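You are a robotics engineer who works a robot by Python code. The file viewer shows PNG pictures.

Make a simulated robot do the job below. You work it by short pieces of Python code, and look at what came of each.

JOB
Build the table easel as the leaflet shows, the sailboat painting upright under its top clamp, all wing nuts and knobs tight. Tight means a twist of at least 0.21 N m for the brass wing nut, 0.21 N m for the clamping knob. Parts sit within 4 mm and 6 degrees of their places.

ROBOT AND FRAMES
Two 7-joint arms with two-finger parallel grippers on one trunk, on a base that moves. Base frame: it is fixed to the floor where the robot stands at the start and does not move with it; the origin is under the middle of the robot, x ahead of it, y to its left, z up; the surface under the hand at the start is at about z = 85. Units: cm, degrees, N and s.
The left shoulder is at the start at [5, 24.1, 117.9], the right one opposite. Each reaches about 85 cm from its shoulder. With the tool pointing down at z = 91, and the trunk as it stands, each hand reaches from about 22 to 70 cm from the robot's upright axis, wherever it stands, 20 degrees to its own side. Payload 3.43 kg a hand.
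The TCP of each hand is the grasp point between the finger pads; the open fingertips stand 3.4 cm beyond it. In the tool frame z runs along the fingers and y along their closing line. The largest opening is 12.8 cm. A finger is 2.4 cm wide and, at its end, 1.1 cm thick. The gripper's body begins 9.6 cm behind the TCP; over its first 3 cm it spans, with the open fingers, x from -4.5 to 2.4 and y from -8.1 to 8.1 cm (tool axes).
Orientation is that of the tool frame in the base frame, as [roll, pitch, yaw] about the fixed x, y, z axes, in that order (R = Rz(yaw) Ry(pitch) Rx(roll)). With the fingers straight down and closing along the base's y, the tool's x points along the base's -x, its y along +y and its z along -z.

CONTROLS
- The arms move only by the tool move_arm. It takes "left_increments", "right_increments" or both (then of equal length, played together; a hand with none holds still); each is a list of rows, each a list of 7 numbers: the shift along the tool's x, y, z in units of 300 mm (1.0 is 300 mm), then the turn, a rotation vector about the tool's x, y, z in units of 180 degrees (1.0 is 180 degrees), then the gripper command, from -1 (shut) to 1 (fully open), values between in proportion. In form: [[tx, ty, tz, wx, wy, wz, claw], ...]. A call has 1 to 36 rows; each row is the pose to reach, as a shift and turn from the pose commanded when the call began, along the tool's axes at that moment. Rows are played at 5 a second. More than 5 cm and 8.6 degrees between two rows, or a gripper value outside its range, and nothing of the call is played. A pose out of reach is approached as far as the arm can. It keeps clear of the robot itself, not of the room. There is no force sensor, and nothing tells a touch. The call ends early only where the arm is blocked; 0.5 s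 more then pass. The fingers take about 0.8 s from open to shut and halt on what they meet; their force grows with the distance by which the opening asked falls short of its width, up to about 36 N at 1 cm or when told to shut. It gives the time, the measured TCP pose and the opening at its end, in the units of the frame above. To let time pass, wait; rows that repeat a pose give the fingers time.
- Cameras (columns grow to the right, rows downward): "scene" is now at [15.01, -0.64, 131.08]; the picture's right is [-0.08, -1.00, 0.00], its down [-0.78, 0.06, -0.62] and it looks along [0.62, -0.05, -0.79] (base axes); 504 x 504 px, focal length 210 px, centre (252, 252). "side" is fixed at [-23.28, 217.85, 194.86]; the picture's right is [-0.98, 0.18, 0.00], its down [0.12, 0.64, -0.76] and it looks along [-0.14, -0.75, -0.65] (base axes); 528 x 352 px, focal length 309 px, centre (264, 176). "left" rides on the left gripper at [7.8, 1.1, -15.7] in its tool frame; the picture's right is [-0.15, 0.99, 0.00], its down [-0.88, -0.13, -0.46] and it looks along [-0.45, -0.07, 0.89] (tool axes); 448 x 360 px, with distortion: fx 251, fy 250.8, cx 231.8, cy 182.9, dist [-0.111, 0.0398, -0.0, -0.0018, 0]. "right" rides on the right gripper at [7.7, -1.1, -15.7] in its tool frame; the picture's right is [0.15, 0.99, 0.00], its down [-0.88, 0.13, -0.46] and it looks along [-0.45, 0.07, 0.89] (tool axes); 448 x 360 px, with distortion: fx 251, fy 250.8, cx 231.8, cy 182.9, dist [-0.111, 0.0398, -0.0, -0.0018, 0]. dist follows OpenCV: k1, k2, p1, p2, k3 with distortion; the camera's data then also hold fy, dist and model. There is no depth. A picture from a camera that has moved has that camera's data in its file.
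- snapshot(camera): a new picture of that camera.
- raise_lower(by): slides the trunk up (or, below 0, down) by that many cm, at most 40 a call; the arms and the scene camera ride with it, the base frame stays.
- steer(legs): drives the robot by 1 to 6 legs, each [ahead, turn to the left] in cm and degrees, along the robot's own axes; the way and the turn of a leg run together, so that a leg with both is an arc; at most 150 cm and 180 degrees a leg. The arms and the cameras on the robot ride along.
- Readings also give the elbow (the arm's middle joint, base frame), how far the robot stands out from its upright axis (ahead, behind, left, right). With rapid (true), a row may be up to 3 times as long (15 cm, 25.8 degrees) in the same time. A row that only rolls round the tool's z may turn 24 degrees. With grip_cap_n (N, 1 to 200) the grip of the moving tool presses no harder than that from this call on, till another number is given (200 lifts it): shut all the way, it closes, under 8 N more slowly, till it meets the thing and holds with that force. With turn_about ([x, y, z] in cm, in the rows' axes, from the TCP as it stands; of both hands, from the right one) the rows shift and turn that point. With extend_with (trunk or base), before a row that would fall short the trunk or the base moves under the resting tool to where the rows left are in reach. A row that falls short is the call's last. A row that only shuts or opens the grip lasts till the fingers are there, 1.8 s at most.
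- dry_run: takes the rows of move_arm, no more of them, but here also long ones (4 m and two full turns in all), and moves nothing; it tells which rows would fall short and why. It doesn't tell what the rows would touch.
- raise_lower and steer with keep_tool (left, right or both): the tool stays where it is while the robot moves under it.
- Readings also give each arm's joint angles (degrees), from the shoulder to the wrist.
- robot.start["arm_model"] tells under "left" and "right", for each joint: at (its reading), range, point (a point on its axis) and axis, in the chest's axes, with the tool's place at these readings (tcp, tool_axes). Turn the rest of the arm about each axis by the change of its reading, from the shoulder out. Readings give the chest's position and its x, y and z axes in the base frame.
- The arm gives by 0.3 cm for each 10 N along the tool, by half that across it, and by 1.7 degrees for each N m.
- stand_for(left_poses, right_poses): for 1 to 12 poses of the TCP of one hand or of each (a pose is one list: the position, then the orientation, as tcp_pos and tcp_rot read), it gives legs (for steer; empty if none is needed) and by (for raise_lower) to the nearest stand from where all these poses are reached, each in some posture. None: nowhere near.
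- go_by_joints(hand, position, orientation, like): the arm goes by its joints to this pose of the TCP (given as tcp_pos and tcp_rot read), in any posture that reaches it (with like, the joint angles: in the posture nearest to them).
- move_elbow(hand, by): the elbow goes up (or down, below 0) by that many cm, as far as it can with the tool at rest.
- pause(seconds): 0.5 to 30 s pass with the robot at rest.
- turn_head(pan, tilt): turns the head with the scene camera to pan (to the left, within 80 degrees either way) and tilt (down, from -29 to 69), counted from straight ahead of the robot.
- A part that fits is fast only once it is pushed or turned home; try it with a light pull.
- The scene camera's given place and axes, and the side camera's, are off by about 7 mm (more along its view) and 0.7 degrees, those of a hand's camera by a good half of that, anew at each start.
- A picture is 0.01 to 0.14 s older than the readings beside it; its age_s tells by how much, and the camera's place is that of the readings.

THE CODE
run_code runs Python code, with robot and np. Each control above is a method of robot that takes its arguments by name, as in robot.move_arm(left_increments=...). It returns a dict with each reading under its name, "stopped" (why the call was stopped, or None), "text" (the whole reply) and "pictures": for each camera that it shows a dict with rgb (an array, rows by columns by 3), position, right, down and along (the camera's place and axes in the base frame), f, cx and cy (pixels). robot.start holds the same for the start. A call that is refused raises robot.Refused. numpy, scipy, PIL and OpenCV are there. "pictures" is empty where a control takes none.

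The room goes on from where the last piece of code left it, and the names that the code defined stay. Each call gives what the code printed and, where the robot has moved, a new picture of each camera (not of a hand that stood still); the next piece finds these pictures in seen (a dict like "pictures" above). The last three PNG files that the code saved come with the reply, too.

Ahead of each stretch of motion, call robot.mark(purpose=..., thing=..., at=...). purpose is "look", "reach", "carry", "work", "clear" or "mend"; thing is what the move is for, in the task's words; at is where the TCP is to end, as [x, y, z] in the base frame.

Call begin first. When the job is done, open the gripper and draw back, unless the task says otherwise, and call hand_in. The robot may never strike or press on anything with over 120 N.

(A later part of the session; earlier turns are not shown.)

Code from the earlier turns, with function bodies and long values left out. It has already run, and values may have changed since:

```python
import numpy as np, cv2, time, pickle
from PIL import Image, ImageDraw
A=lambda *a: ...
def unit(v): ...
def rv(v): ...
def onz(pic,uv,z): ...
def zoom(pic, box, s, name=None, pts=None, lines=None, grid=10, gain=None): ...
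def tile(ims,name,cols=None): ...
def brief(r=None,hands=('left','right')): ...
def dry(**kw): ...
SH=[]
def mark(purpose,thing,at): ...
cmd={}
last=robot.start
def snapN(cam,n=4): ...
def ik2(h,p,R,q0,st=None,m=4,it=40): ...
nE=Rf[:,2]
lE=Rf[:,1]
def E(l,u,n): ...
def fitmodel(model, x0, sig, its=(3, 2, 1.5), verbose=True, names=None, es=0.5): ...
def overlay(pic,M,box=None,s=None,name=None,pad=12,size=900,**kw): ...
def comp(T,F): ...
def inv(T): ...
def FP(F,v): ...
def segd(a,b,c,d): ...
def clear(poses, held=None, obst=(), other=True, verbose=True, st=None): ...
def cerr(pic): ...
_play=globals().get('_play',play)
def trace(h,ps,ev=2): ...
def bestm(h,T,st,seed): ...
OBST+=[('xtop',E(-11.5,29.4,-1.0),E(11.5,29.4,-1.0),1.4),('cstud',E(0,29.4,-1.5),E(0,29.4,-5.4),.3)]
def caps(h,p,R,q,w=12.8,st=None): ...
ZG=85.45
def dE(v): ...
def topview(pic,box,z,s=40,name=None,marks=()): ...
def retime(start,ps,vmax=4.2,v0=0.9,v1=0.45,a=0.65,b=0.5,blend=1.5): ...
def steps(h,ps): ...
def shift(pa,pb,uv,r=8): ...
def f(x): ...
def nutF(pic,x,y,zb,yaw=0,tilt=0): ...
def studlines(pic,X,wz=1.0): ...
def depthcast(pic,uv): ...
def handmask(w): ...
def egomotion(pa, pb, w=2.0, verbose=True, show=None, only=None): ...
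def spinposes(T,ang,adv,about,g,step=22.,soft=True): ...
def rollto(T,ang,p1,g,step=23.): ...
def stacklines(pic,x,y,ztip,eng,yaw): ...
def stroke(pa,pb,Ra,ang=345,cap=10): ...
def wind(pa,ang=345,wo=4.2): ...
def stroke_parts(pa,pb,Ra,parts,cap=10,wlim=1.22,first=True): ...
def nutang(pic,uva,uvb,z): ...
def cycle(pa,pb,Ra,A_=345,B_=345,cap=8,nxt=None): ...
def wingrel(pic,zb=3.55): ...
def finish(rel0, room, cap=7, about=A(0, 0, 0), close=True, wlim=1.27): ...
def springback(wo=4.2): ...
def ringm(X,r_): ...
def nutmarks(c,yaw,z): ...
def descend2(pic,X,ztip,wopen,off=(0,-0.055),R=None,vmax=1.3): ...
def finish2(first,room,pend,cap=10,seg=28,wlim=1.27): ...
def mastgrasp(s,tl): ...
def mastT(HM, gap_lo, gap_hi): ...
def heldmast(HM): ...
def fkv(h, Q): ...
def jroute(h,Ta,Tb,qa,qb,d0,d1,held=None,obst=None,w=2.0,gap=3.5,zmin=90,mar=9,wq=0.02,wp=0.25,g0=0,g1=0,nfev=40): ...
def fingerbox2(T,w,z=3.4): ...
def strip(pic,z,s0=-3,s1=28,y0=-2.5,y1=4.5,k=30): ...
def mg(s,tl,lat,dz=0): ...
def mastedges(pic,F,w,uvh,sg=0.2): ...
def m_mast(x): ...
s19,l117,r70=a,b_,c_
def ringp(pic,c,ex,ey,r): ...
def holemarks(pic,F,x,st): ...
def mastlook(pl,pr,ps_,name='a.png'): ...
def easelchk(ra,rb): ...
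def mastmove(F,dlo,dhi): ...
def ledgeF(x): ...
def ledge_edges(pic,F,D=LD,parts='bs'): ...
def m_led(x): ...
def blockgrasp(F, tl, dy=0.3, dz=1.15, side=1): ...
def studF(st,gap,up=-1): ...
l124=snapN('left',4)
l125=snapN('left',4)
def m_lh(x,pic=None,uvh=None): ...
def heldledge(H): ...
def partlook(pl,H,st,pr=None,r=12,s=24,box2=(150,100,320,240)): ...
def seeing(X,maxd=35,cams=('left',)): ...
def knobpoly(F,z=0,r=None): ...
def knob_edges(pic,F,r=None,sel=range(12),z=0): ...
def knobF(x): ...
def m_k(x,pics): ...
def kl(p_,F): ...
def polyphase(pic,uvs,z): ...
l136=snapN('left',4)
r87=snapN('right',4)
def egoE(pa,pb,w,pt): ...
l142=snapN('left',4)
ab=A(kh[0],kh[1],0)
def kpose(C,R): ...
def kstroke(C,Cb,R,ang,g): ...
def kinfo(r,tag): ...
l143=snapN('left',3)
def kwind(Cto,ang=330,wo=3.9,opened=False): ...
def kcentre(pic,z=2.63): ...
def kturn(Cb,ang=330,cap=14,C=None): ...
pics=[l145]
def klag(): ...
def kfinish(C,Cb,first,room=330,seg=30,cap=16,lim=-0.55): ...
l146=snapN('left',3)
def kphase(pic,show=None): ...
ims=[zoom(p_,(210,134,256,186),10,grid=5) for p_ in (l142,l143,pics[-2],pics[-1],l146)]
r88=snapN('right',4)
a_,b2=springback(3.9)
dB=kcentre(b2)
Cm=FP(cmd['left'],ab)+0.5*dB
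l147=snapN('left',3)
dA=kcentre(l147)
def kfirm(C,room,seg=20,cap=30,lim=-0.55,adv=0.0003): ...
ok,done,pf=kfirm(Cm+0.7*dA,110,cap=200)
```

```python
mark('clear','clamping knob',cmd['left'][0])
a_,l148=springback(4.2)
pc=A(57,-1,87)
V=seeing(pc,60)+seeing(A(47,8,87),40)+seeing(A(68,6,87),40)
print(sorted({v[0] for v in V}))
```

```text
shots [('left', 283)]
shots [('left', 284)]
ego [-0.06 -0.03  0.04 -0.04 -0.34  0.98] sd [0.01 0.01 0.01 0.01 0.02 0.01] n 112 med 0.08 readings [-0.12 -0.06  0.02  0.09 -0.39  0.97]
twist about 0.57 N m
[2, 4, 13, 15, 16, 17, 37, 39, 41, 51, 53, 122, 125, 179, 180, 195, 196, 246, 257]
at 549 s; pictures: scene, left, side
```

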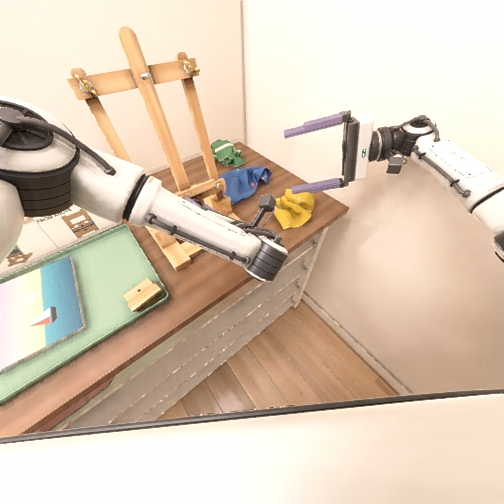

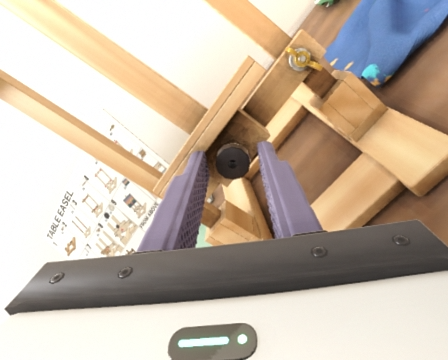

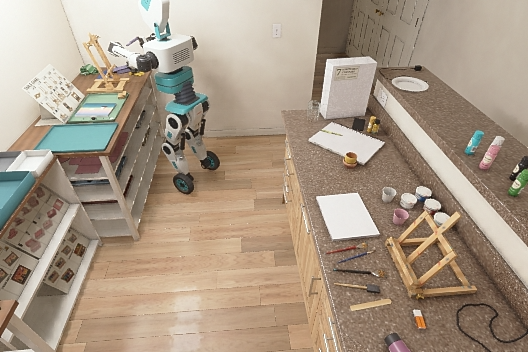

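```python
ids=[2,13,16,37,51,53,122,179,180,195,235,246]
ims=[zoom(SH[i],(0,0,448,360),1,grid=0) for i in ids]
for im,i in zip(ims,ids): ImageDraw.Draw(im).text((5,5),str(i),fill='red')
tile(ims,'a.png',4); time.sleep(0.5)
sc=[p_['id'] for p_ in SH if p_['cam']=='scene']; print(sc)
```

```text
[0, 5, 11, 14, 18, 19, 24, 36, 50, 52, 65, 78, 93, 107, 112, 115, 124, 156, 210, 214, 220, 223, 226, 229, 232, 237, 248]
at 549 s; pictures: a.png
```

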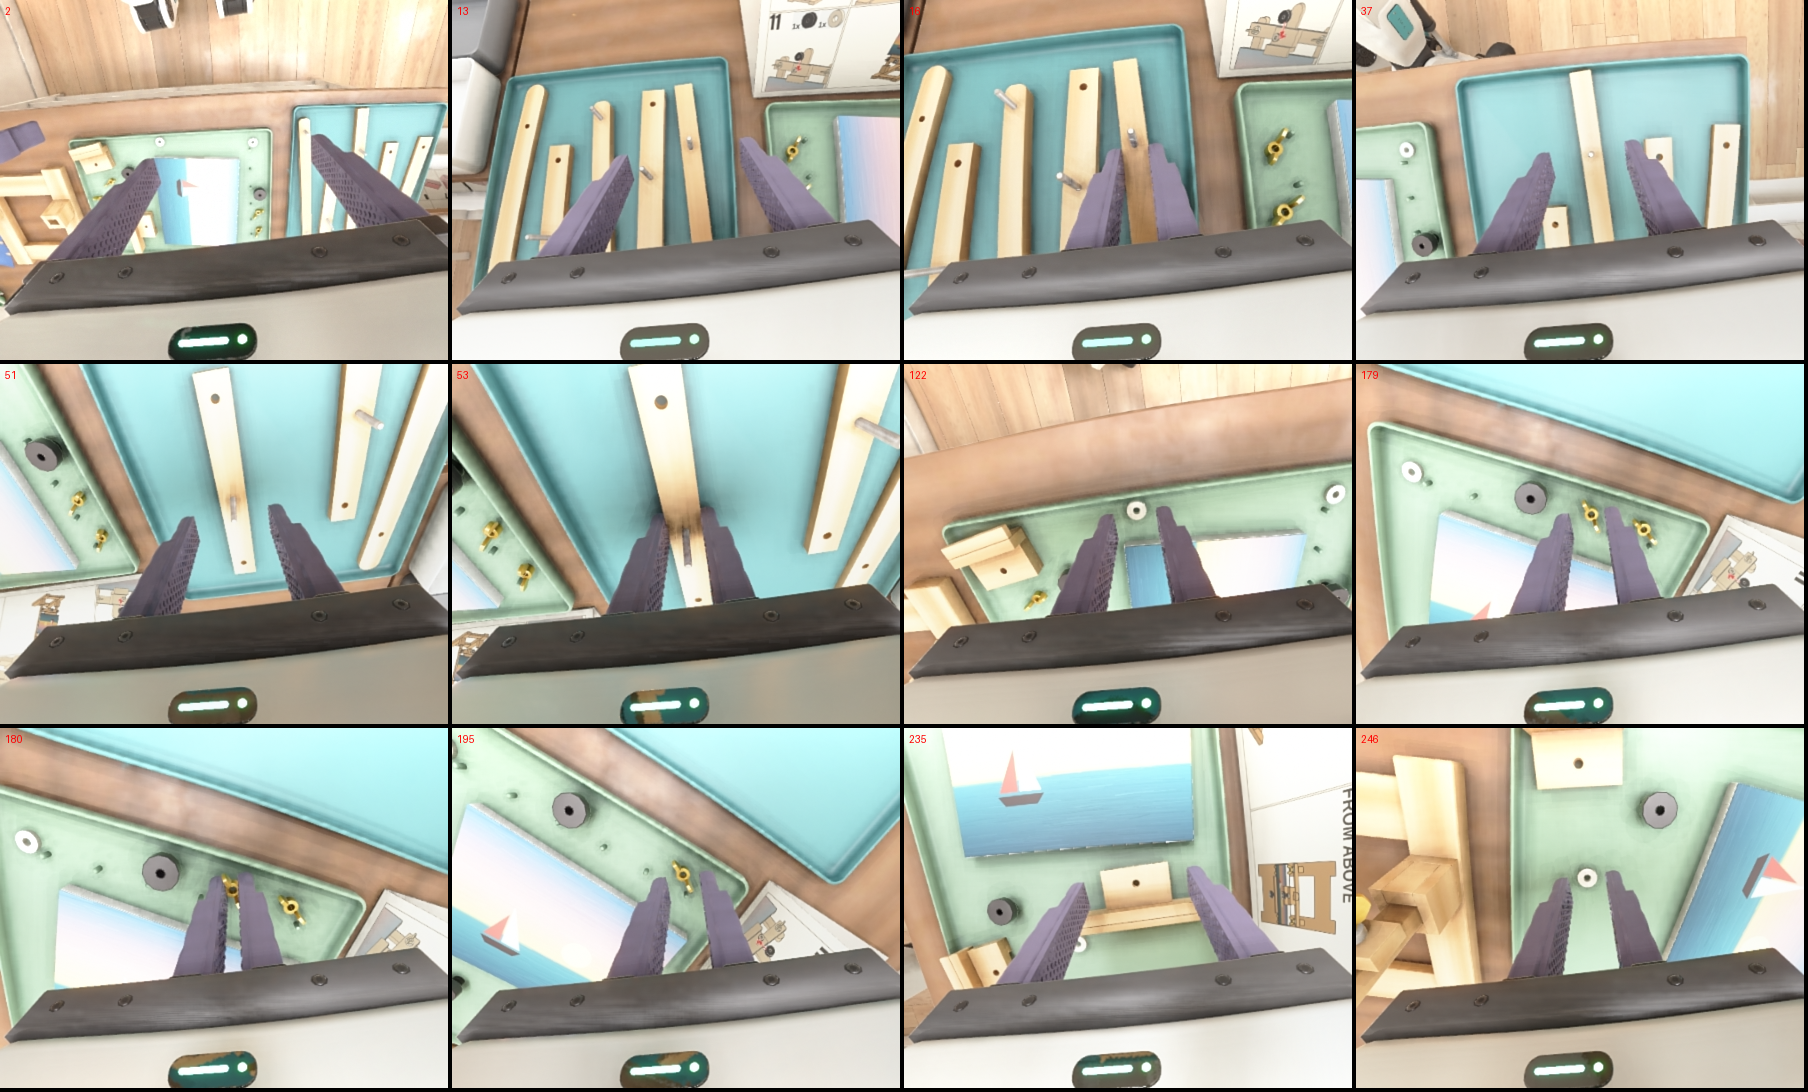

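```python
ims=[zoom(SH[246],(290,40,448,240),4,grid=10),zoom(SH[180],(10,90,210,290),4,grid=10)]
tile(ims,'a.png',2); time.sleep(0.3)
ims=[zoom(SH[104],(350,0,448,200),4,grid=10),zoom(SH[51],(0,60,150,240),4,grid=10),zoom(SH[122],(200,110,448,230),3,grid=10)]
tile(ims,'b.png',3); time.sleep(0.3)
tile([zoom(s19,(0,210,190,410),5,grid=10),zoom(SH[0],(100,130,340,330),4,grid=10)],'c.png',2); time.sleep(0.5)
```

```text
at 549 s; pictures: a.png, c.png
```

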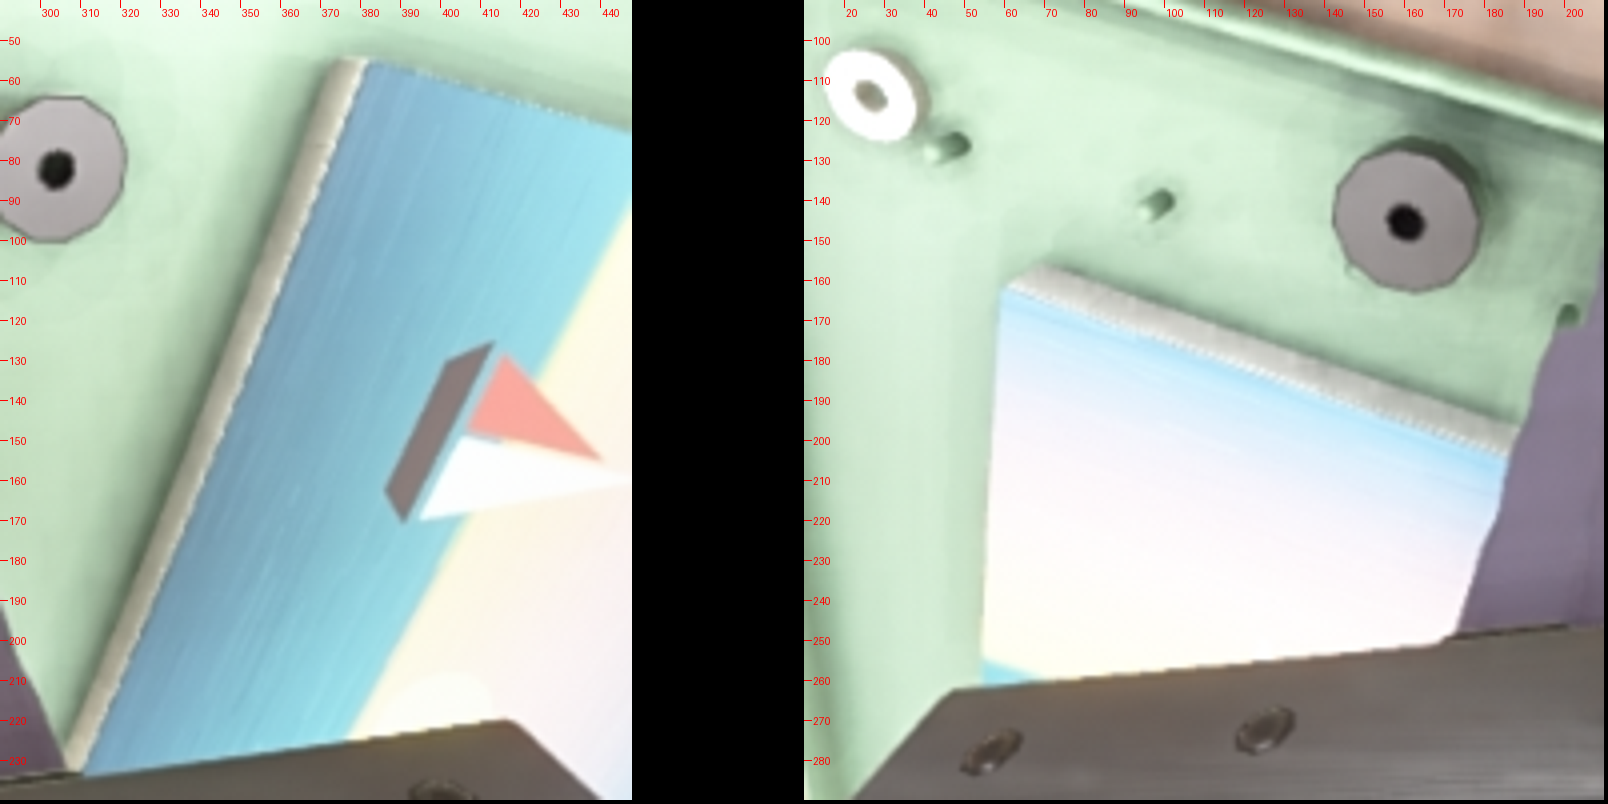

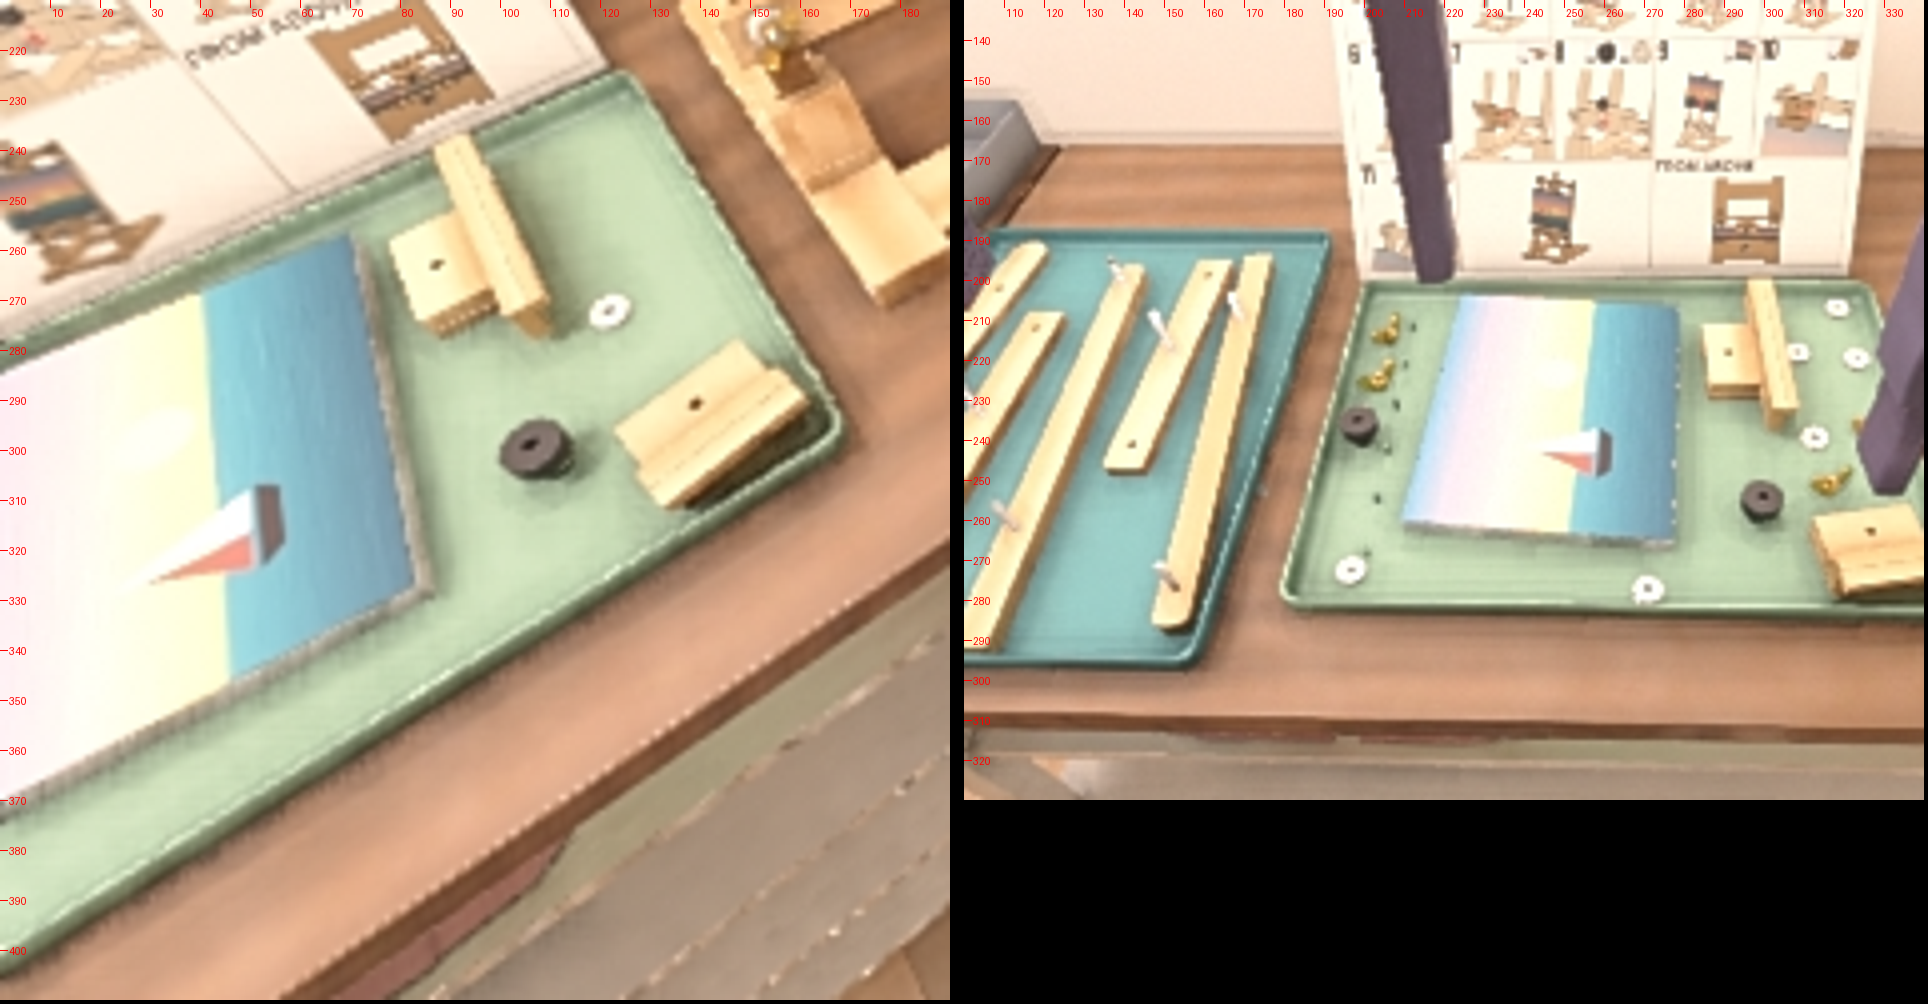

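```python
def paintF(x): return A(x[0],x[1],x[2]),rv([0,0,x[3]])
def paint_corners(F,W,H,z=0): return FP(F,[(-W/2,-H/2,z),(W/2,-H/2,z),(W/2,H/2,z),(-W/2,H/2,z)])
def m_p(x):
    F=paintF(x); W,H,t=x[4:7]; C=paint_corners(F,W,H); B=paint_corners(F,W,H,-t); M=[]
    def seg(a,b,s0,s1): return a+(b-a)*s0,a+(b-a)*s1
    M+=[('p',SH[246],C[0],(381.5,55.3),0.7),('p',SH[180],C[3],(59.0,162.0),0.7),('p',SH[180],B[3],(68.5,154.8),0.7),('p',SH[104],C[1],(397.3,129.7),0.7),('p',SH[102],C[1],(378.3,120.3),0.7),('p',SH[246],B[0],(372.5,54),1.5)]
    M+=[('e',l124,*seg(C[0],C[1],0,1)),('e',l125,*seg(C[0],C[1],0,1)),('e',l124,*seg(C[0],C[3],0,.35)),('e',l124,*seg(C[1],C[2],0,.35)),('e',SH[180],*seg(C[3],C[0],0,.5)),('e',SH[179],*seg(C[3],C[0],0,.6)),('e',SH[195],*seg(C[3],C[0],0,.6)),('e',SH[195],*seg(B[3],B[2],0,.6)),('e',SH[180],*seg(B[3],B[2],0,.45)),('e',SH[51],*seg(B[3],B[2],.5,1)),('e',SH[246],*seg(B[0],B[1],0,.7)),('e',SH[104],*seg(B[0],B[1],.6,1))]
    return M
c0=onz(SH[246],(381.5,55.3),87); c1=onz(SH[104],(397.3,129.7),87); c3=onz(SH[180],(59,162),87); print(c0,c1,c3)
x0=[*((c1+c3)/2),np.degrees(np.arctan2(*(c1-c0)[1::-1])),np.linalg.norm(c1-c0),np.linalg.norm(c3-c0),1.5]
xp=fitmodel(m_p,x0,[.5,.5,.3,2,.5,.5,.3],names='x y z yaw W H t'.split())
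FPn=paintF(xp); PW,PH,PTk=xp[4:7]; print(paint_corners(FPn,PW,PH))
topview(l124,(58,-28,76,2),86.5,36,'a.png'); topview(SH[195],(56,-2,76,20),86.5,36,'b.png'); 
tile([zoom(l125,(270,20,390,160),7,grid=10),zoom(SH[104],(300,120,448,210),6,grid=10)],'c.png',2); time.sleep(0.5)
```

```text
[44.62 -9.   87.  ] [ 66.97 -13.17  87.  ] [47.66  8.53 87.  ]
fit x=57.35(0.02) y=-2.22(0.01) z=87.02(0.06) yaw=-10.32(0.06) W=22.76(0.05) H=17.72(0.03) t=1.43(0.06)
  res 246p:1.5,-0.7 180p:0.9,0.3 180p:1.3,1.3 104p:2.7,-0.6 102p:0.6,-0.2 246p:1.3,0.7 235e:-0.1 238e:-0.1 235e:0.5 235e:0.3 180e:-0.1 179e:0.3 195e:1.7 195e:-0.3 180e:-0.0 51e:0.5 246e:0.5 104e:-0.2
[[ 44.57  -8.9   87.02]
 [ 66.96 -12.98  87.02]
 [ 70.14   4.46  87.02]
 [ 47.75   8.53  87.02]]
at 549 s; pictures: a.png, b.png, c.png
```

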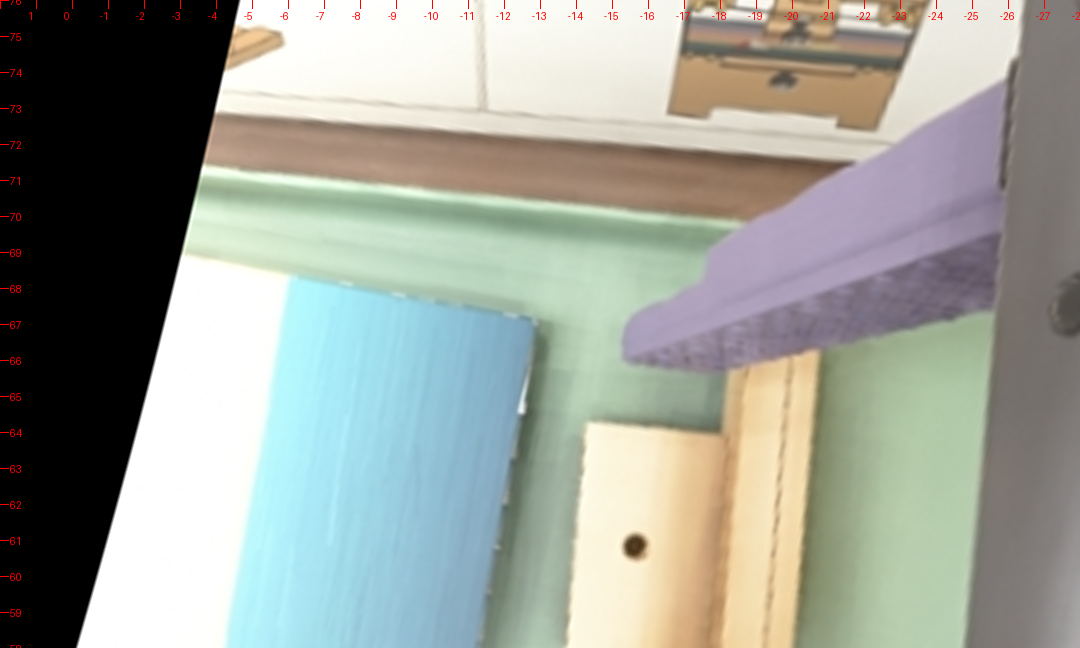

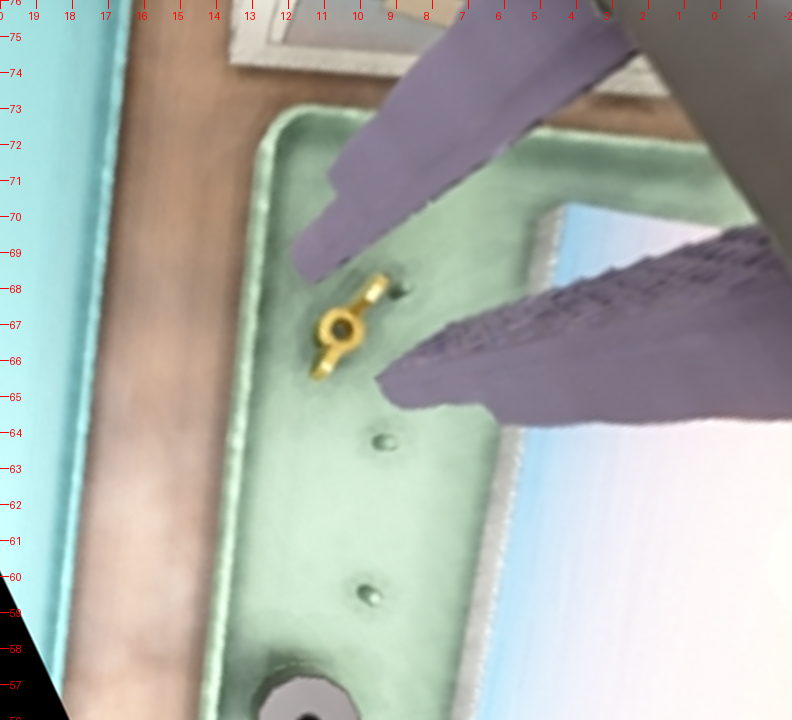

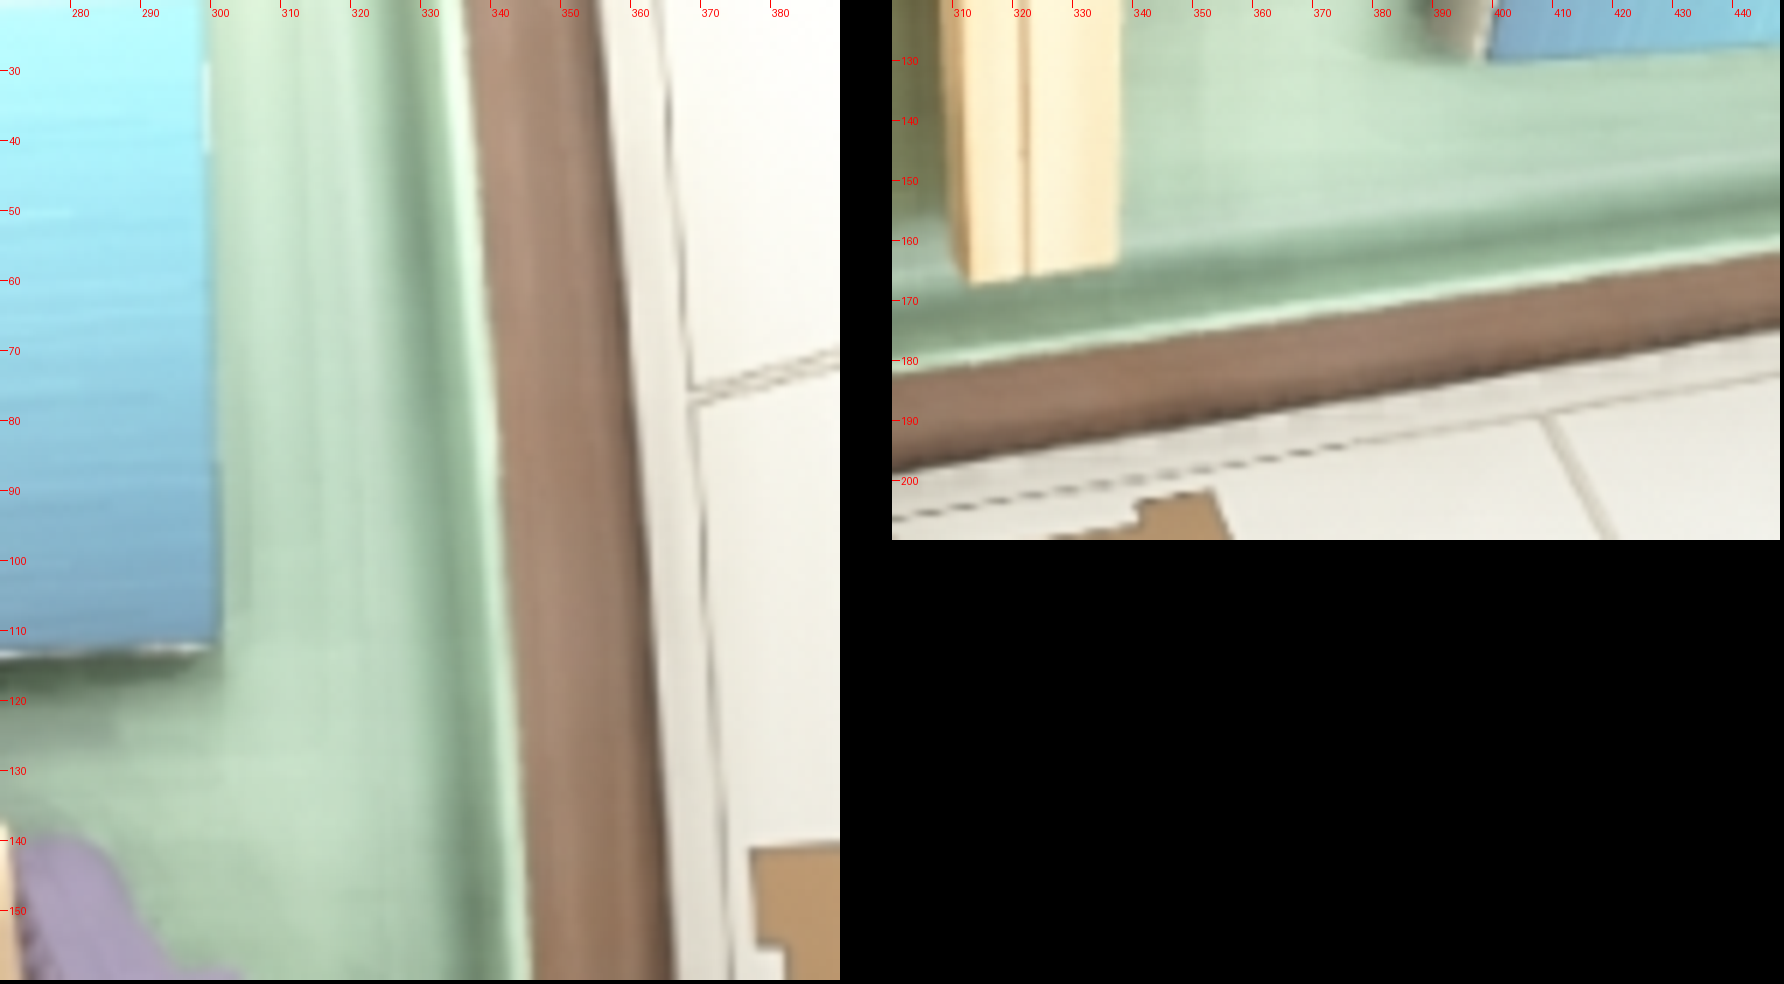

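```python
def m_rim(x):
    P=lambda y: A(x[0]+x[1]*y,y,x[2])
    return [('e',l124,P(-16),P(-4)),('e',l125,P(-16),P(-5)),('e',SH[104],P(-19),P(-10)),('e',SH[102],P(-19),P(-10)),('e',SH[81],P(-22),P(-15)),('e',SH[51],P(5),P(10)),('e',SH[179],P(2),P(10)),('e',SH[13],P(0),P(10))]
xr=fitmodel(m_rim,[71.75,0.1,86.5],[.5,.02,.6],names='x0 slope z'.split(),its=(3,2,1.5))
tile([overlay(p_,m_rim(xr),size=440) for p_ in (l125,SH[104],SH[51],SH[179],SH[13],SH[81])],'a.png',4)
topview(SH[122],(30,-26,50,16),xr[2],30,'b.png'); topview(l136,(30,-27,50,0),xr[2],30,'c.png'); time.sleep(0.5)
```

```text
fit x0=71.57(0.03) slope=0.10(0.00) z=87.07(0.05)
  res 235e:0.1 238e:-0.5 104e:-0.1 102e:-0.0 81e:0.3 51e:0.2 179e:-0.3 13e:0.3
at 549 s; pictures: a.png, b.png, c.png
```

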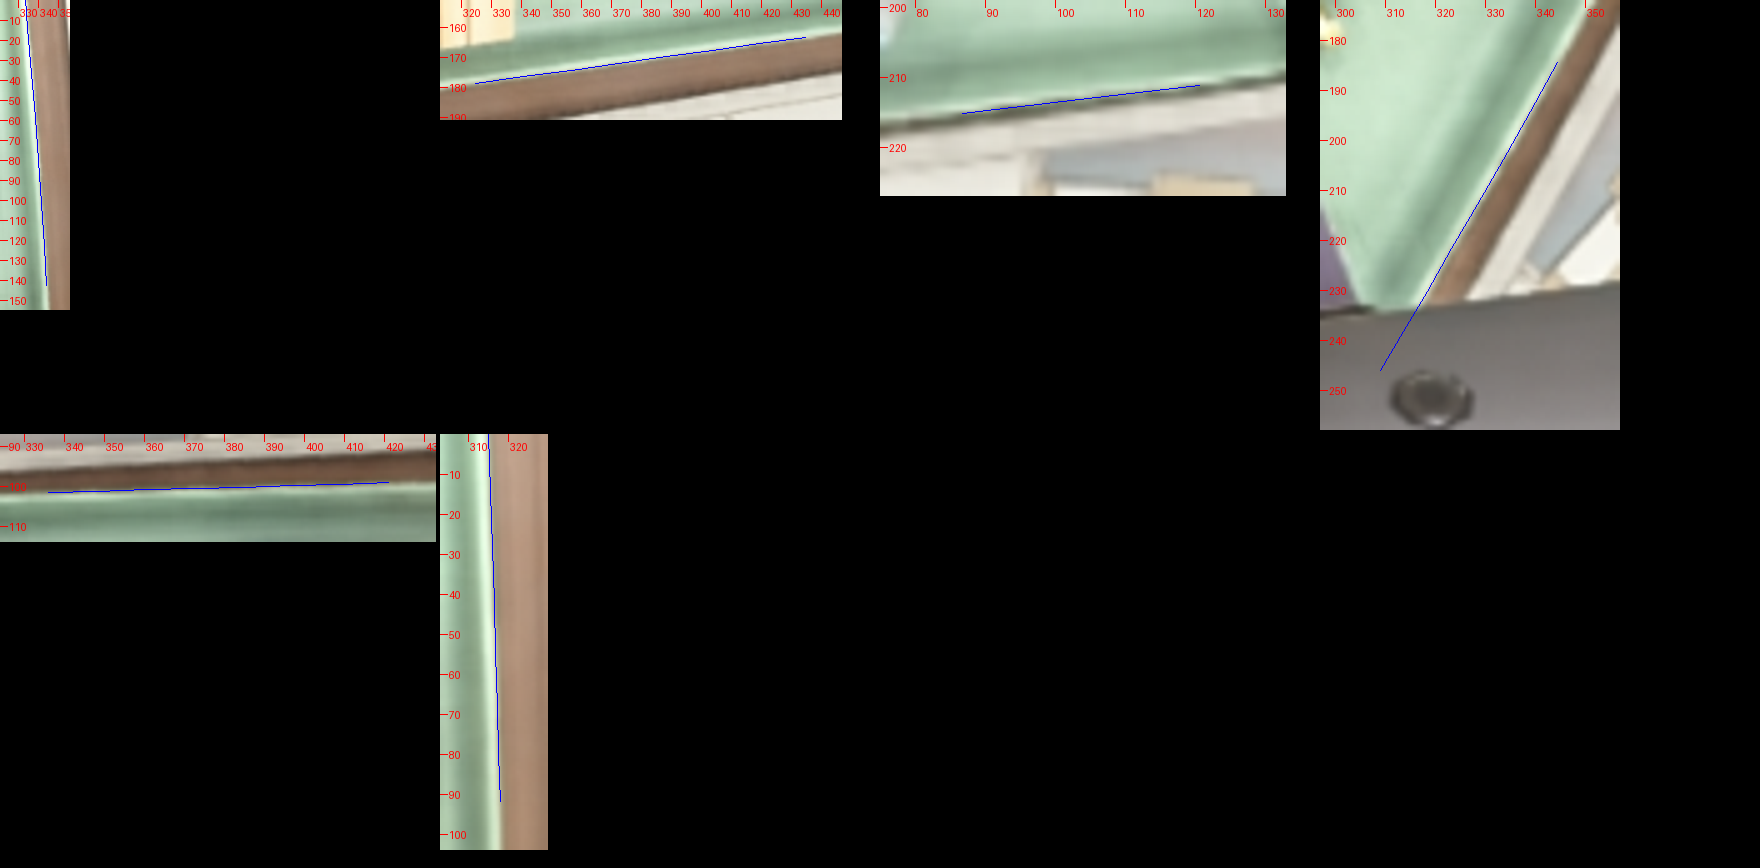

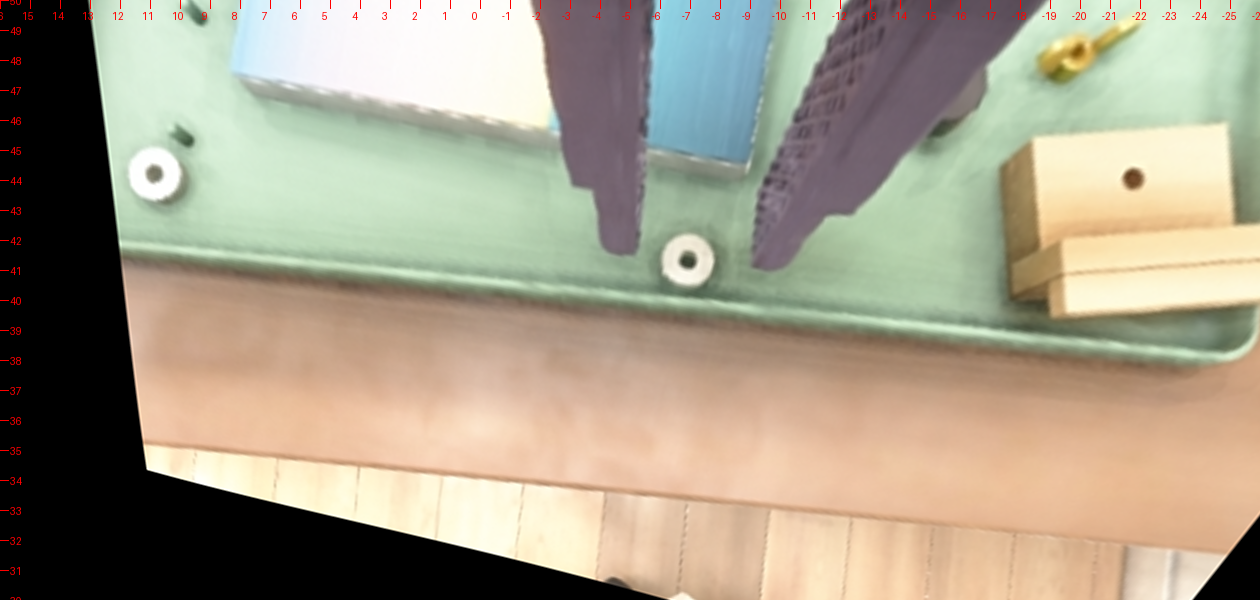

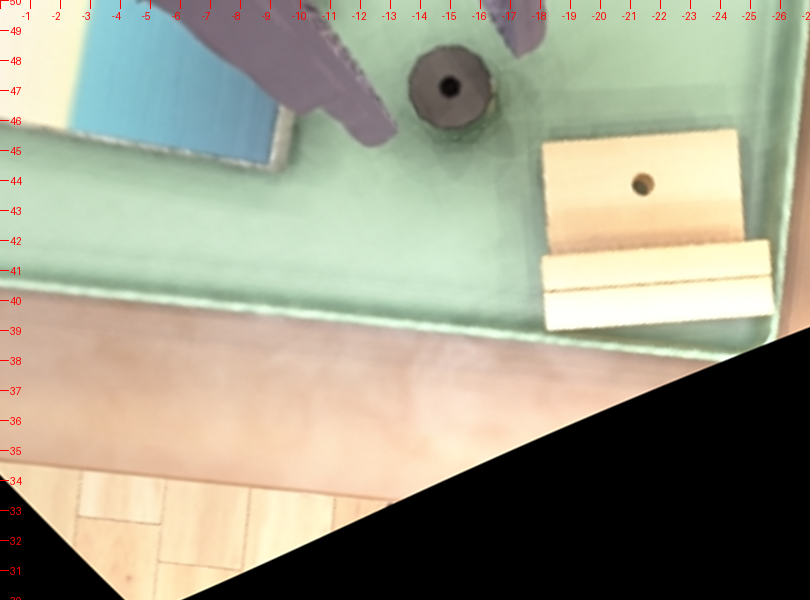

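```python
PW,PH,PTk=22.76,17.72,1.5
yawT=-5.7; tX=rv([0,0,yawT])[:,0]; tY=rv([0,0,yawT])[:,1]; eZ=A(0,0,1.)
def paint_tilted(th,xw=70.9,yc=-1.3):
    # the painting against the far rim, its near edge lifted by th; frame at the middle of its face
    piv=A(xw+0.1*yc,yc,ZG)-tX*0.5*PTk*np.sin(np.radians(th)); R=rv([0,0,yawT])@rv([0,th,0])
    return piv+R@A(-PW/2,0,PTk),R
def pinchH(psi=38,yg=5.0,depth=2.7):
    # the painting's frame in the left tool; the camera lies on the sea side
    z=A(np.cos(np.radians(psi)),-np.sin(np.radians(psi)),0); x=A(z[1],-z[0],0); R=np.column_stack([x,np.cross(z,x),z])
    tip=A(-PW/2+depth,yg-depth*np.tan(np.radians(psi)),-PTk/2); return inv((tip-3.4*z+0.055*R[:,1],R))
def pushT(c,head=15,al=55,w=3.0):
    # right tool with the lower finger's pad edge at c; camera to the right
    z=A(np.cos(np.radians(head))*np.cos(np.radians(al)),np.sin(np.radians(head))*np.cos(np.radians(al)),-np.sin(np.radians(al))); x=A(np.sin(np.radians(head)),-np.cos(np.radians(head)),0)
    R=np.column_stack([x,np.cross(z,x),z]); s=-np.sign(R[2,1]); return A(c)-R@A(1.1,s*w/2,3.4),R
def easelP(du=0,dn=0,dl=0):
    a=E(0.1+dl,7.7+du,-2.72-dn); y=unit(E(0,29.5,-2.33)-E(0,4.4,-2.76)); x=-lE; z=np.cross(x,y); return a+y*PH/2+z*PTk,np.column_stack([x,y,z])
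def seeds(h):
    if h=='left': return [A(110,60,-110,100,90,-80,q7) for q7 in(-120,-30,60,140)]+[A(60,40,-50,100,q5,q6,q7) for q5,q6 in((90,-70),(-90,70),(0,70),(0,-70)) for q7 in(-90,90)]
    return [A(68,37,-56,52,-41,77,q7) for q7 in(-140,-50,50,140)]+[A(80,30,-70,80,q5,q6,q7) for q5,q6 in((90,-70),(-90,70),(0,70),(0,-70)) for q7 in(-90,90)]
def bestall(h,T,st):
    out=[bestm(h,T,st,s) for s in seeds(h)]; out=[o for o in out if o]; return max(out,key=lambda o:o[0]) if out else None
HP=pinchH(); F22=paint_tilted(23); L1=comp(F22,inv(HP)); L0=(L1[0]-7*L1[1][:,2],L1[1]); L2=comp(easelP(),inv(HP))
R1=pushT(FP(FPn,(-PW/2,-4.4,-0.75))); R2=pushT(FP(F22,(-PW/2,-4.4,-0.75)))
print(L1[0],L1[1].T.round(2),L2[0],L2[1].T.round(2),R1[0],R2[0])
t0=time.time()
for st in [(-2.8,-14.76,-40,118),(-2.8,-14.76,-20,118),(-2.8,-14.76,-10,118),(-2.8,-14.76,0,118),(-8,-12,-10,118)]:
    print(st)
    for nm,h,T in (('R1','right',R1),('R2','right',R2),('L0','left',L0),('L1','left',L1),('L2','left',L2)): print('   ',nm,bestall(h,T,st))
print(time.time()-t0)
```

```text
[50.42  5.74 94.97] [[-0.64 -0.73  0.24]
 [-0.39  0.04 -0.92]
 [ 0.66 -0.68 -0.31]] [ 55.47 -32.43 113.84] [[-0.11  0.63 -0.77]
 [ 0.97 -0.1  -0.22]
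 [-0.22 -0.77 -0.6 ]] [44.39 -3.64 89.92] [48.5  -2.72 98.68]
(-2.8, -14.76, -40, 118)
    R1 None
    R2 None
    L0 (20, array([  16.,  127., -110.,  123.,   71.,   73.,  107.]), array([ 29.,  24., 134.]))
    L1 (20, array([  48.,  127., -114.,  124.,   67.,   45.,  110.]), array([ 23.,  29., 129.]))
    L2 (23, array([ 111.,   62., -101.,   85.,  138.,  -61.,  -35.]), array([ 45.,  11., 123.]))
(-2.8, -14.76, -20, 118)
    R1 (2, array([ 67., -21., -87.,  77.,  35., -79., -27.]), array([ 22., -36., 107.]))
    R2 None
    L0 (19, array([ 51., 117., -97., 125.,  50.,  28., 126.]), array([ 11.,  36., 125.]))
    L1 (22, array([  81.,  106., -117.,  122.,   49.,   14.,  125.]), array([ 14.,  37., 118.]))
    L2 (23, array([101.,  26., -91.,  57., 141., -68., -44.]), array([ 41.,   8., 123.]))
(-2.8, -14.76, -10, 118)
    R1 (12, array([ 82., -11., -99.,  86.,  48., -74.,  -9.]), array([ 29., -37., 114.]))
    R2 (9, array([ 99., -14., -99.,  78.,  67., -69., -16.]), array([ 28., -35., 122.]))
    L0 (22, array([ 55., 102., -89., 122.,  35.,  18., 141.]), array([  8.,  39., 121.]))
    L1 (23, array([-21.,  78.,  -3., 117., 141.,  -8.,  29.]), array([ 11.,  38., 111.]))
    L2 (23, array([ 99.,   4., -87.,  33., 141., -78., -52.]), array([ 37.,   3., 123.]))
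(-2.8, -14.76, 0, 118)
    R1 (23, array([ 82.,   0., -98.,  96.,  46., -79.,  -2.]), array([ 33., -37., 113.]))
    R2 (21, array([  99.,   -2., -100.,   88.,   65.,  -73.,   -8.]), array([ 33., -36., 123.]))
    L0 (23, array([   0.,   80.,  -20.,  116.,  -39.,   16., -149.]), array([  4.,  40., 112.]))
    L1 (23, array([  49.,   72.,  -72.,  110.,  -38.,    8., -149.]), array([ 11.,  38., 111.]))
    L2 None
(-8, -12, -10, 118)
    R1 (15, array([  85.,   -8., -100.,   80.,   52.,  -67.,  -16.]), array([ 24., -36., 115.]))
    R2 (11, array([  98.,  -12., -100.,   70.,   70.,  -64.,  -25.]), array([ 23., -34., 122.]))
    L0 (23, array([  7.,  93., -37., 116.,  38.,  13., 142.]), array([  8.,  41., 119.]))
    L1 (23, array([  34.,   77.,  -56.,  109.,  -36.,    5., -149.]), array([ 12.,  39., 111.]))
    L2 None
8.965578556060791
at 549 s; pictures: none, as the robot has not moved
```

```python
brief(); stP=(-2.8,-14.76,-3,118)
qr=A(last['right_joint angles']); ql=A(last['left_joint angles'])
for head,al in ((25,55),(40,55),(50,55),(40,45),(55,48)):
    Ra_=pushT(FP(FPn,(-PW/2,-4.4,-0.7)),head,al); Rb=pushT(FP(F22,(-PW/2,-4.4,-0.7)),head,al)
    print(head,al,[bestm('right',T,stP,A(80,5,-90,90,-125,78,-160)) for T in (Ra_,Rb)])
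for psi in (30,38,46):
    H=pinchH(psi); T=comp(F22,inv(H)); print(psi)
    for seed in (A(100,80,-130,110,100,-30,30),A(60,80,-80,110,140,-10,30),A(10,80,-20,110,140,-10,30)): print('   ',ik2('left',T[0],T[1],seed,stP,m=6,it=100))
```

```text
t 549.0 stopped None base [-2.79, -14.76, -40.1] chest z 117.86
  left [ 44.8  -42.67  98.23] [-106.8, -43.8, -84.3] w 4.2 q [98.1, -4.4, -126.0, 96.1, 41.4, -112.0, -86.3] err(tool) [-0.15  0.04  0.05] [-0.07  0.02 -0.03]
  right [ 34.33 -66.5  104.93] [104.2, -6.7, 132.2] w 12.78 q [68.0, 37.2, -56.5, 51.9, -41.3, 76.7, -165.4] err(tool) [ 0.08  0.12 -0.11] [ 0.05 -0.1  -0.04]
25 55 [(5, array([ 118.,  -16., -132.,   96., -112.,   36., -167.]), array([ 28., -30., 131.])), None]
40 55 [(5, array([ 124.,  -18., -141.,   98., -120.,   18., -167.]), array([ 26., -30., 133.])), None]
50 55 [(3, array([ 124.,  -16., -144.,   98., -128.,    9., -169.]), array([ 27., -31., 133.])), None]
40 45 [(14, array([ 111.,   -5., -132.,  106., -148.,   37., -158.]), array([ 30., -36., 128.])), (10, array([ 130.,  -11., -137.,  100., -129.,   18., -162.]), array([ 25., -33., 136.]))]
55 48 [(9, array([ 115.,   -4., -138.,  102., -153.,   17., -163.]), array([ 30., -37., 130.])), (3, array([ 132.,  -11., -144.,   95., -139.,   -2., -163.]), array([ 25., -33., 137.]))]
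30
    (array([  90.62,   76.71, -121.42,  119.03,  132.87,   12.46,   47.58]), 0.01, array([ 13.79,  38.33, 117.06]))
    (array([ 69.95,  78.34, -98.33, 118.98, 149.06,   9.35,  28.31]), 0.01, array([ 12.61,  38.58, 114.92]))
    (array([ 63.09,  78.45, -90.75, 118.99, 156.33,   8.71,  20.16]), 0.01, array([ 12.27,  38.61, 114.29]))
38
    (array([ 43.11,  76.69, -67.62, 112.15, 158.  ,  -6.4 ,  15.89]), 0.01, array([ 11.66,  38.41, 112.  ]))
    (array([ 41.01,  76.48, -65.21, 112.15, 153.28,  -6.62,  20.29]), 0.01, array([ 11.54,  38.39, 111.75]))
    (array([ 27.05,  74.18, -48.77, 112.11, 127.51,  -9.44,  43.48]), 0.01, array([ 10.66,  38.13, 109.79]))
46
    (array([ 36.76,  72.94, -58.49, 104.4 , 158.  , -20.35,  14.24]), 0.01, array([ 12.22,  37.77, 110.04]))
    (array([ 36.81,  72.95, -58.55, 104.41, 158.  , -20.34,  14.26]), 0.02, array([ 12.22,  37.77, 110.05]))
    (array([ 18.84,  67.14, -34.86, 104.42, 134.48, -25.17,  32.73]), 0.01, array([ 10.7 ,  36.84, 106.14]))
at 549 s; pictures: none, as the robot has not moved
```

```python
def pushT(c,head=35,al=55,w=3.0):
    # right tool with the right corner of the lower pad at c; camera to the left
    z=A(np.cos(np.radians(head))*np.cos(np.radians(al)),np.sin(np.radians(head))*np.cos(np.radians(al)),-np.sin(np.radians(al))); x=-A(np.sin(np.radians(head)),-np.cos(np.radians(head)),0)
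    R=np.column_stack([x,np.cross(z,x),z]); s=-np.sign(R[2,1]); return A(c)-R@A(-1.15,s*w/2,3.4),R
def handgap(Tl,ql_,wl,Tr,qr_,wr,st):
    return sorted([(round(segd(a,b,c,d)-r-r2,1),n1,n2) for n1,a,b,r in caps('left',*Tl,ql_,wl,st) for n2,c,d,r2 in caps('right',*Tr,qr_,wr,st)])[:3]
for hd in (-3,-8):
  stP=(-2.8,-14.76,hd,118)
  for head,al,yc in ((20,55,-4.4),(35,55,-4.4),(35,50,-5),(50,52,-5)):
    Ra_=pushT(FP(FPn,(-PW/2,yc,-0.7)),head,al); Rb=pushT(FP(F22,(-PW/2,yc,-0.7)),head,al)
    rr=[bestm('right',T,stP,A(80,5,-90,90,-125,78,10)) for T in (Ra_,Rb)]; print(hd,head,al,rr)
    H=pinchH(46,5.5); T=comp(F22,inv(H)); q_=ik2('left',T[0],T[1],A(50,75,-70,105,150,-20,20),stP,m=10,it=100)[0]
    if rr[1]: print('      ',q_.round(0),handgap(T,q_,4.5,Rb,rr[1][1],3,stP))
```

```text
-3 20 55 [(22, array([  81.,   -1.,  -97.,   95., -134.,   76.,  -10.]), array([ 32., -38., 113.])), (20, array([  91.,   -3.,  -91.,   87., -122.,   76.,  -19.]), array([ 32., -37., 119.]))]
       [ 32.  72. -53. 104. 154. -22.  17.] [(np.float64(3.5), 'finger', 'finger'), (np.float64(6.0), 'finger', 'finger'), (np.float64(6.0), 'finger', 'finger')]
-3 35 55 [(23, array([  84.,    5., -100.,   98., -130.,   64.,  -24.]), array([ 32., -41., 114.])), (23, array([  91.,    3.,  -91.,   90., -117.,   67.,  -35.]), array([ 32., -40., 118.]))]
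       [ 32.  72. -53. 104. 154. -22.  17.] [(np.float64(3.3), 'finger', 'finger'), (np.float64(5.9), 'finger', 'finger'), (np.float64(6.4), 'finger', 'finger')]
-3 35 50 [(23, array([  83.,    8., -102.,  103., -138.,   62.,  -17.]), array([ 31., -43., 114.])), (23, array([  90.,    7.,  -93.,   96., -124.,   64.,  -29.]), array([ 32., -42., 118.]))]
       [ 32.  72. -53. 104. 154. -22.  17.] [(np.float64(4.2), 'finger', 'finger'), (np.float64(6.5), 'finger', 'finger'), (np.float64(6.9), 'finger', 'finger')]
-3 50 52 [(23, array([  84.,   12., -101.,  102., -127.,   51.,  -40.]), array([ 31., -45., 115.])), (23, array([  91.,   11.,  -92.,   94., -111.,   56.,  -53.]), array([ 32., -44., 118.]))]
       [ 32.  72. -53. 104. 154. -22.  17.] [(np.float64(4.1), 'finger', 'finger'), (np.float64(6.3), 'finger', 'finger'), (np.float64(7.3), 'finger', 'finger')]
-8 20 55 [(17, array([  75.,   -6.,  -92.,   90., -138.,   78.,  -18.]), array([ 29., -38., 110.])), (14, array([  91.,   -9.,  -91.,   82., -121.,   74.,  -23.]), array([ 30., -37., 118.]))]
       [  2.  76. -23. 107. 154. -22.  16.] [(np.float64(3.5), 'finger', 'finger'), (np.float64(6.0), 'finger', 'finger'), (np.float64(6.0), 'finger', 'finger')]
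-8 35 55 [(23, array([  75.,    0.,  -92.,   93., -133.,   68.,  -34.]), array([ 29., -42., 110.])), (20, array([  90.,   -3.,  -90.,   85., -116.,   66.,  -40.]), array([ 30., -40., 118.]))]
       [  2.  76. -23. 107. 154. -22.  16.] [(np.float64(3.3), 'finger', 'finger'), (np.float64(5.9), 'finger', 'finger'), (np.float64(6.4), 'finger', 'finger')]
-8 35 50 [(23, array([  83.,    2., -102.,   99., -136.,   60.,  -21.]), array([ 29., -43., 114.])), (23, array([  90.,    1.,  -93.,   91., -122.,   62.,  -33.]), array([ 30., -42., 118.]))]
       [  2.  76. -23. 107. 154. -22.  16.] [(np.float64(4.2), 'finger', 'finger'), (np.float64(6.5), 'finger', 'finger'), (np.float64(6.9), 'finger', 'finger')]
-8 50 52 [(23, array([  84.,    6., -101.,   97., -124.,   49.,  -44.]), array([ 29., -45., 115.])), (23, array([  90.,    4.,  -92.,   88., -109.,   55.,  -57.]), array([ 30., -44., 118.]))]
       [  2.  76. -23. 107. 154. -22.  16.] [(np.float64(4.1), 'finger', 'finger'), (np.float64(6.3), 'finger', 'finger'), (np.float64(7.3), 'finger', 'finger')]
at 549 s; pictures: none, as the robot has not moved
```

```python
TURN=32; AX=A(*last['robot x, y, heading'][:2],0)
def back(T,ang=-TURN): Rz=rv([0,0,ang]); return AX+Rz@(T[0]-AX),Rz@T[1]
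HP=pinchH(42,5.2,2.3); TH=23; F22=paint_tilted(TH); L1=comp(F22,inv(HP)); L0=(L1[0]-7*L1[1][:,2]+A(0,0,0.5),L1[1])
YC=-4.7; R1=pushT(FP(FPn,(-PW/2,YC,-0.7)),35,53); R2=pushT(FP(F22,(-PW/2,YC,-0.7)),35,53); R0=(R1[0]-1.2*tX+A(0,0,6.5),R1[1])
Lp,Rp=back(L0),back(R0); print(Lp[0],Rp[0])
p,R=cmd['left']; Ta=(p-4.5*nE,R)
midL=jroute('left',Ta,Lp,ql,A(45,75,-65,108,150,-18,15),-2*nE+2*lE,(-1,2,1),w=4.2,zmin=90,g0=4.2,g1=4.6,nfev=60)
psL=retime((p,R,4.2),[(*Ta,4.2)]+midL,vmax=4.0,v1=0.8); print(len(psL),steps('left',psL)); w=clear({'left':psL},None,OBST); trace('left',psL,3); print(dry(left=psL))
```

```text
[ 52.35 -18.46  97.6 ] [ 41.42 -29.97  96.44]
Traceback (most recent call last):
  File "code262", line 7, in <module>
    midL=jroute('left',Ta,Lp,ql,A(45,75,-65,108,150,-18,15),-2*nE+2*lE,(-1,2,1),w=4.2,zmin=90,g0=4.2,g1=4.6,nfev=60)
  File "code15", line 20, in ik2
    pp,RR,J,pt=fkj(h,q); e=np.r_[pl-pp,cv2.Rodrigues(Rl@RR.T)[0].ravel()*20]; n=np.linalg.norm(e)
               ~~~^^^^^
  File "code15", line 14, in fkj
    ax[i]=R@AX[h][i]; pt[i]=R@PTS[h][i]+t; Ri=rod(AX[h][i],d[i]); t=t+R@(PTS[h][i]-Ri@PTS[h][i]); R=R@Ri
            ~~^^^
IndexError: only integers, slices (`:`), ellipsis (`...`), numpy.newaxis (`None`) and integer or boolean arrays are valid indices
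at 549 s; pictures: none, as the robot has not moved
```

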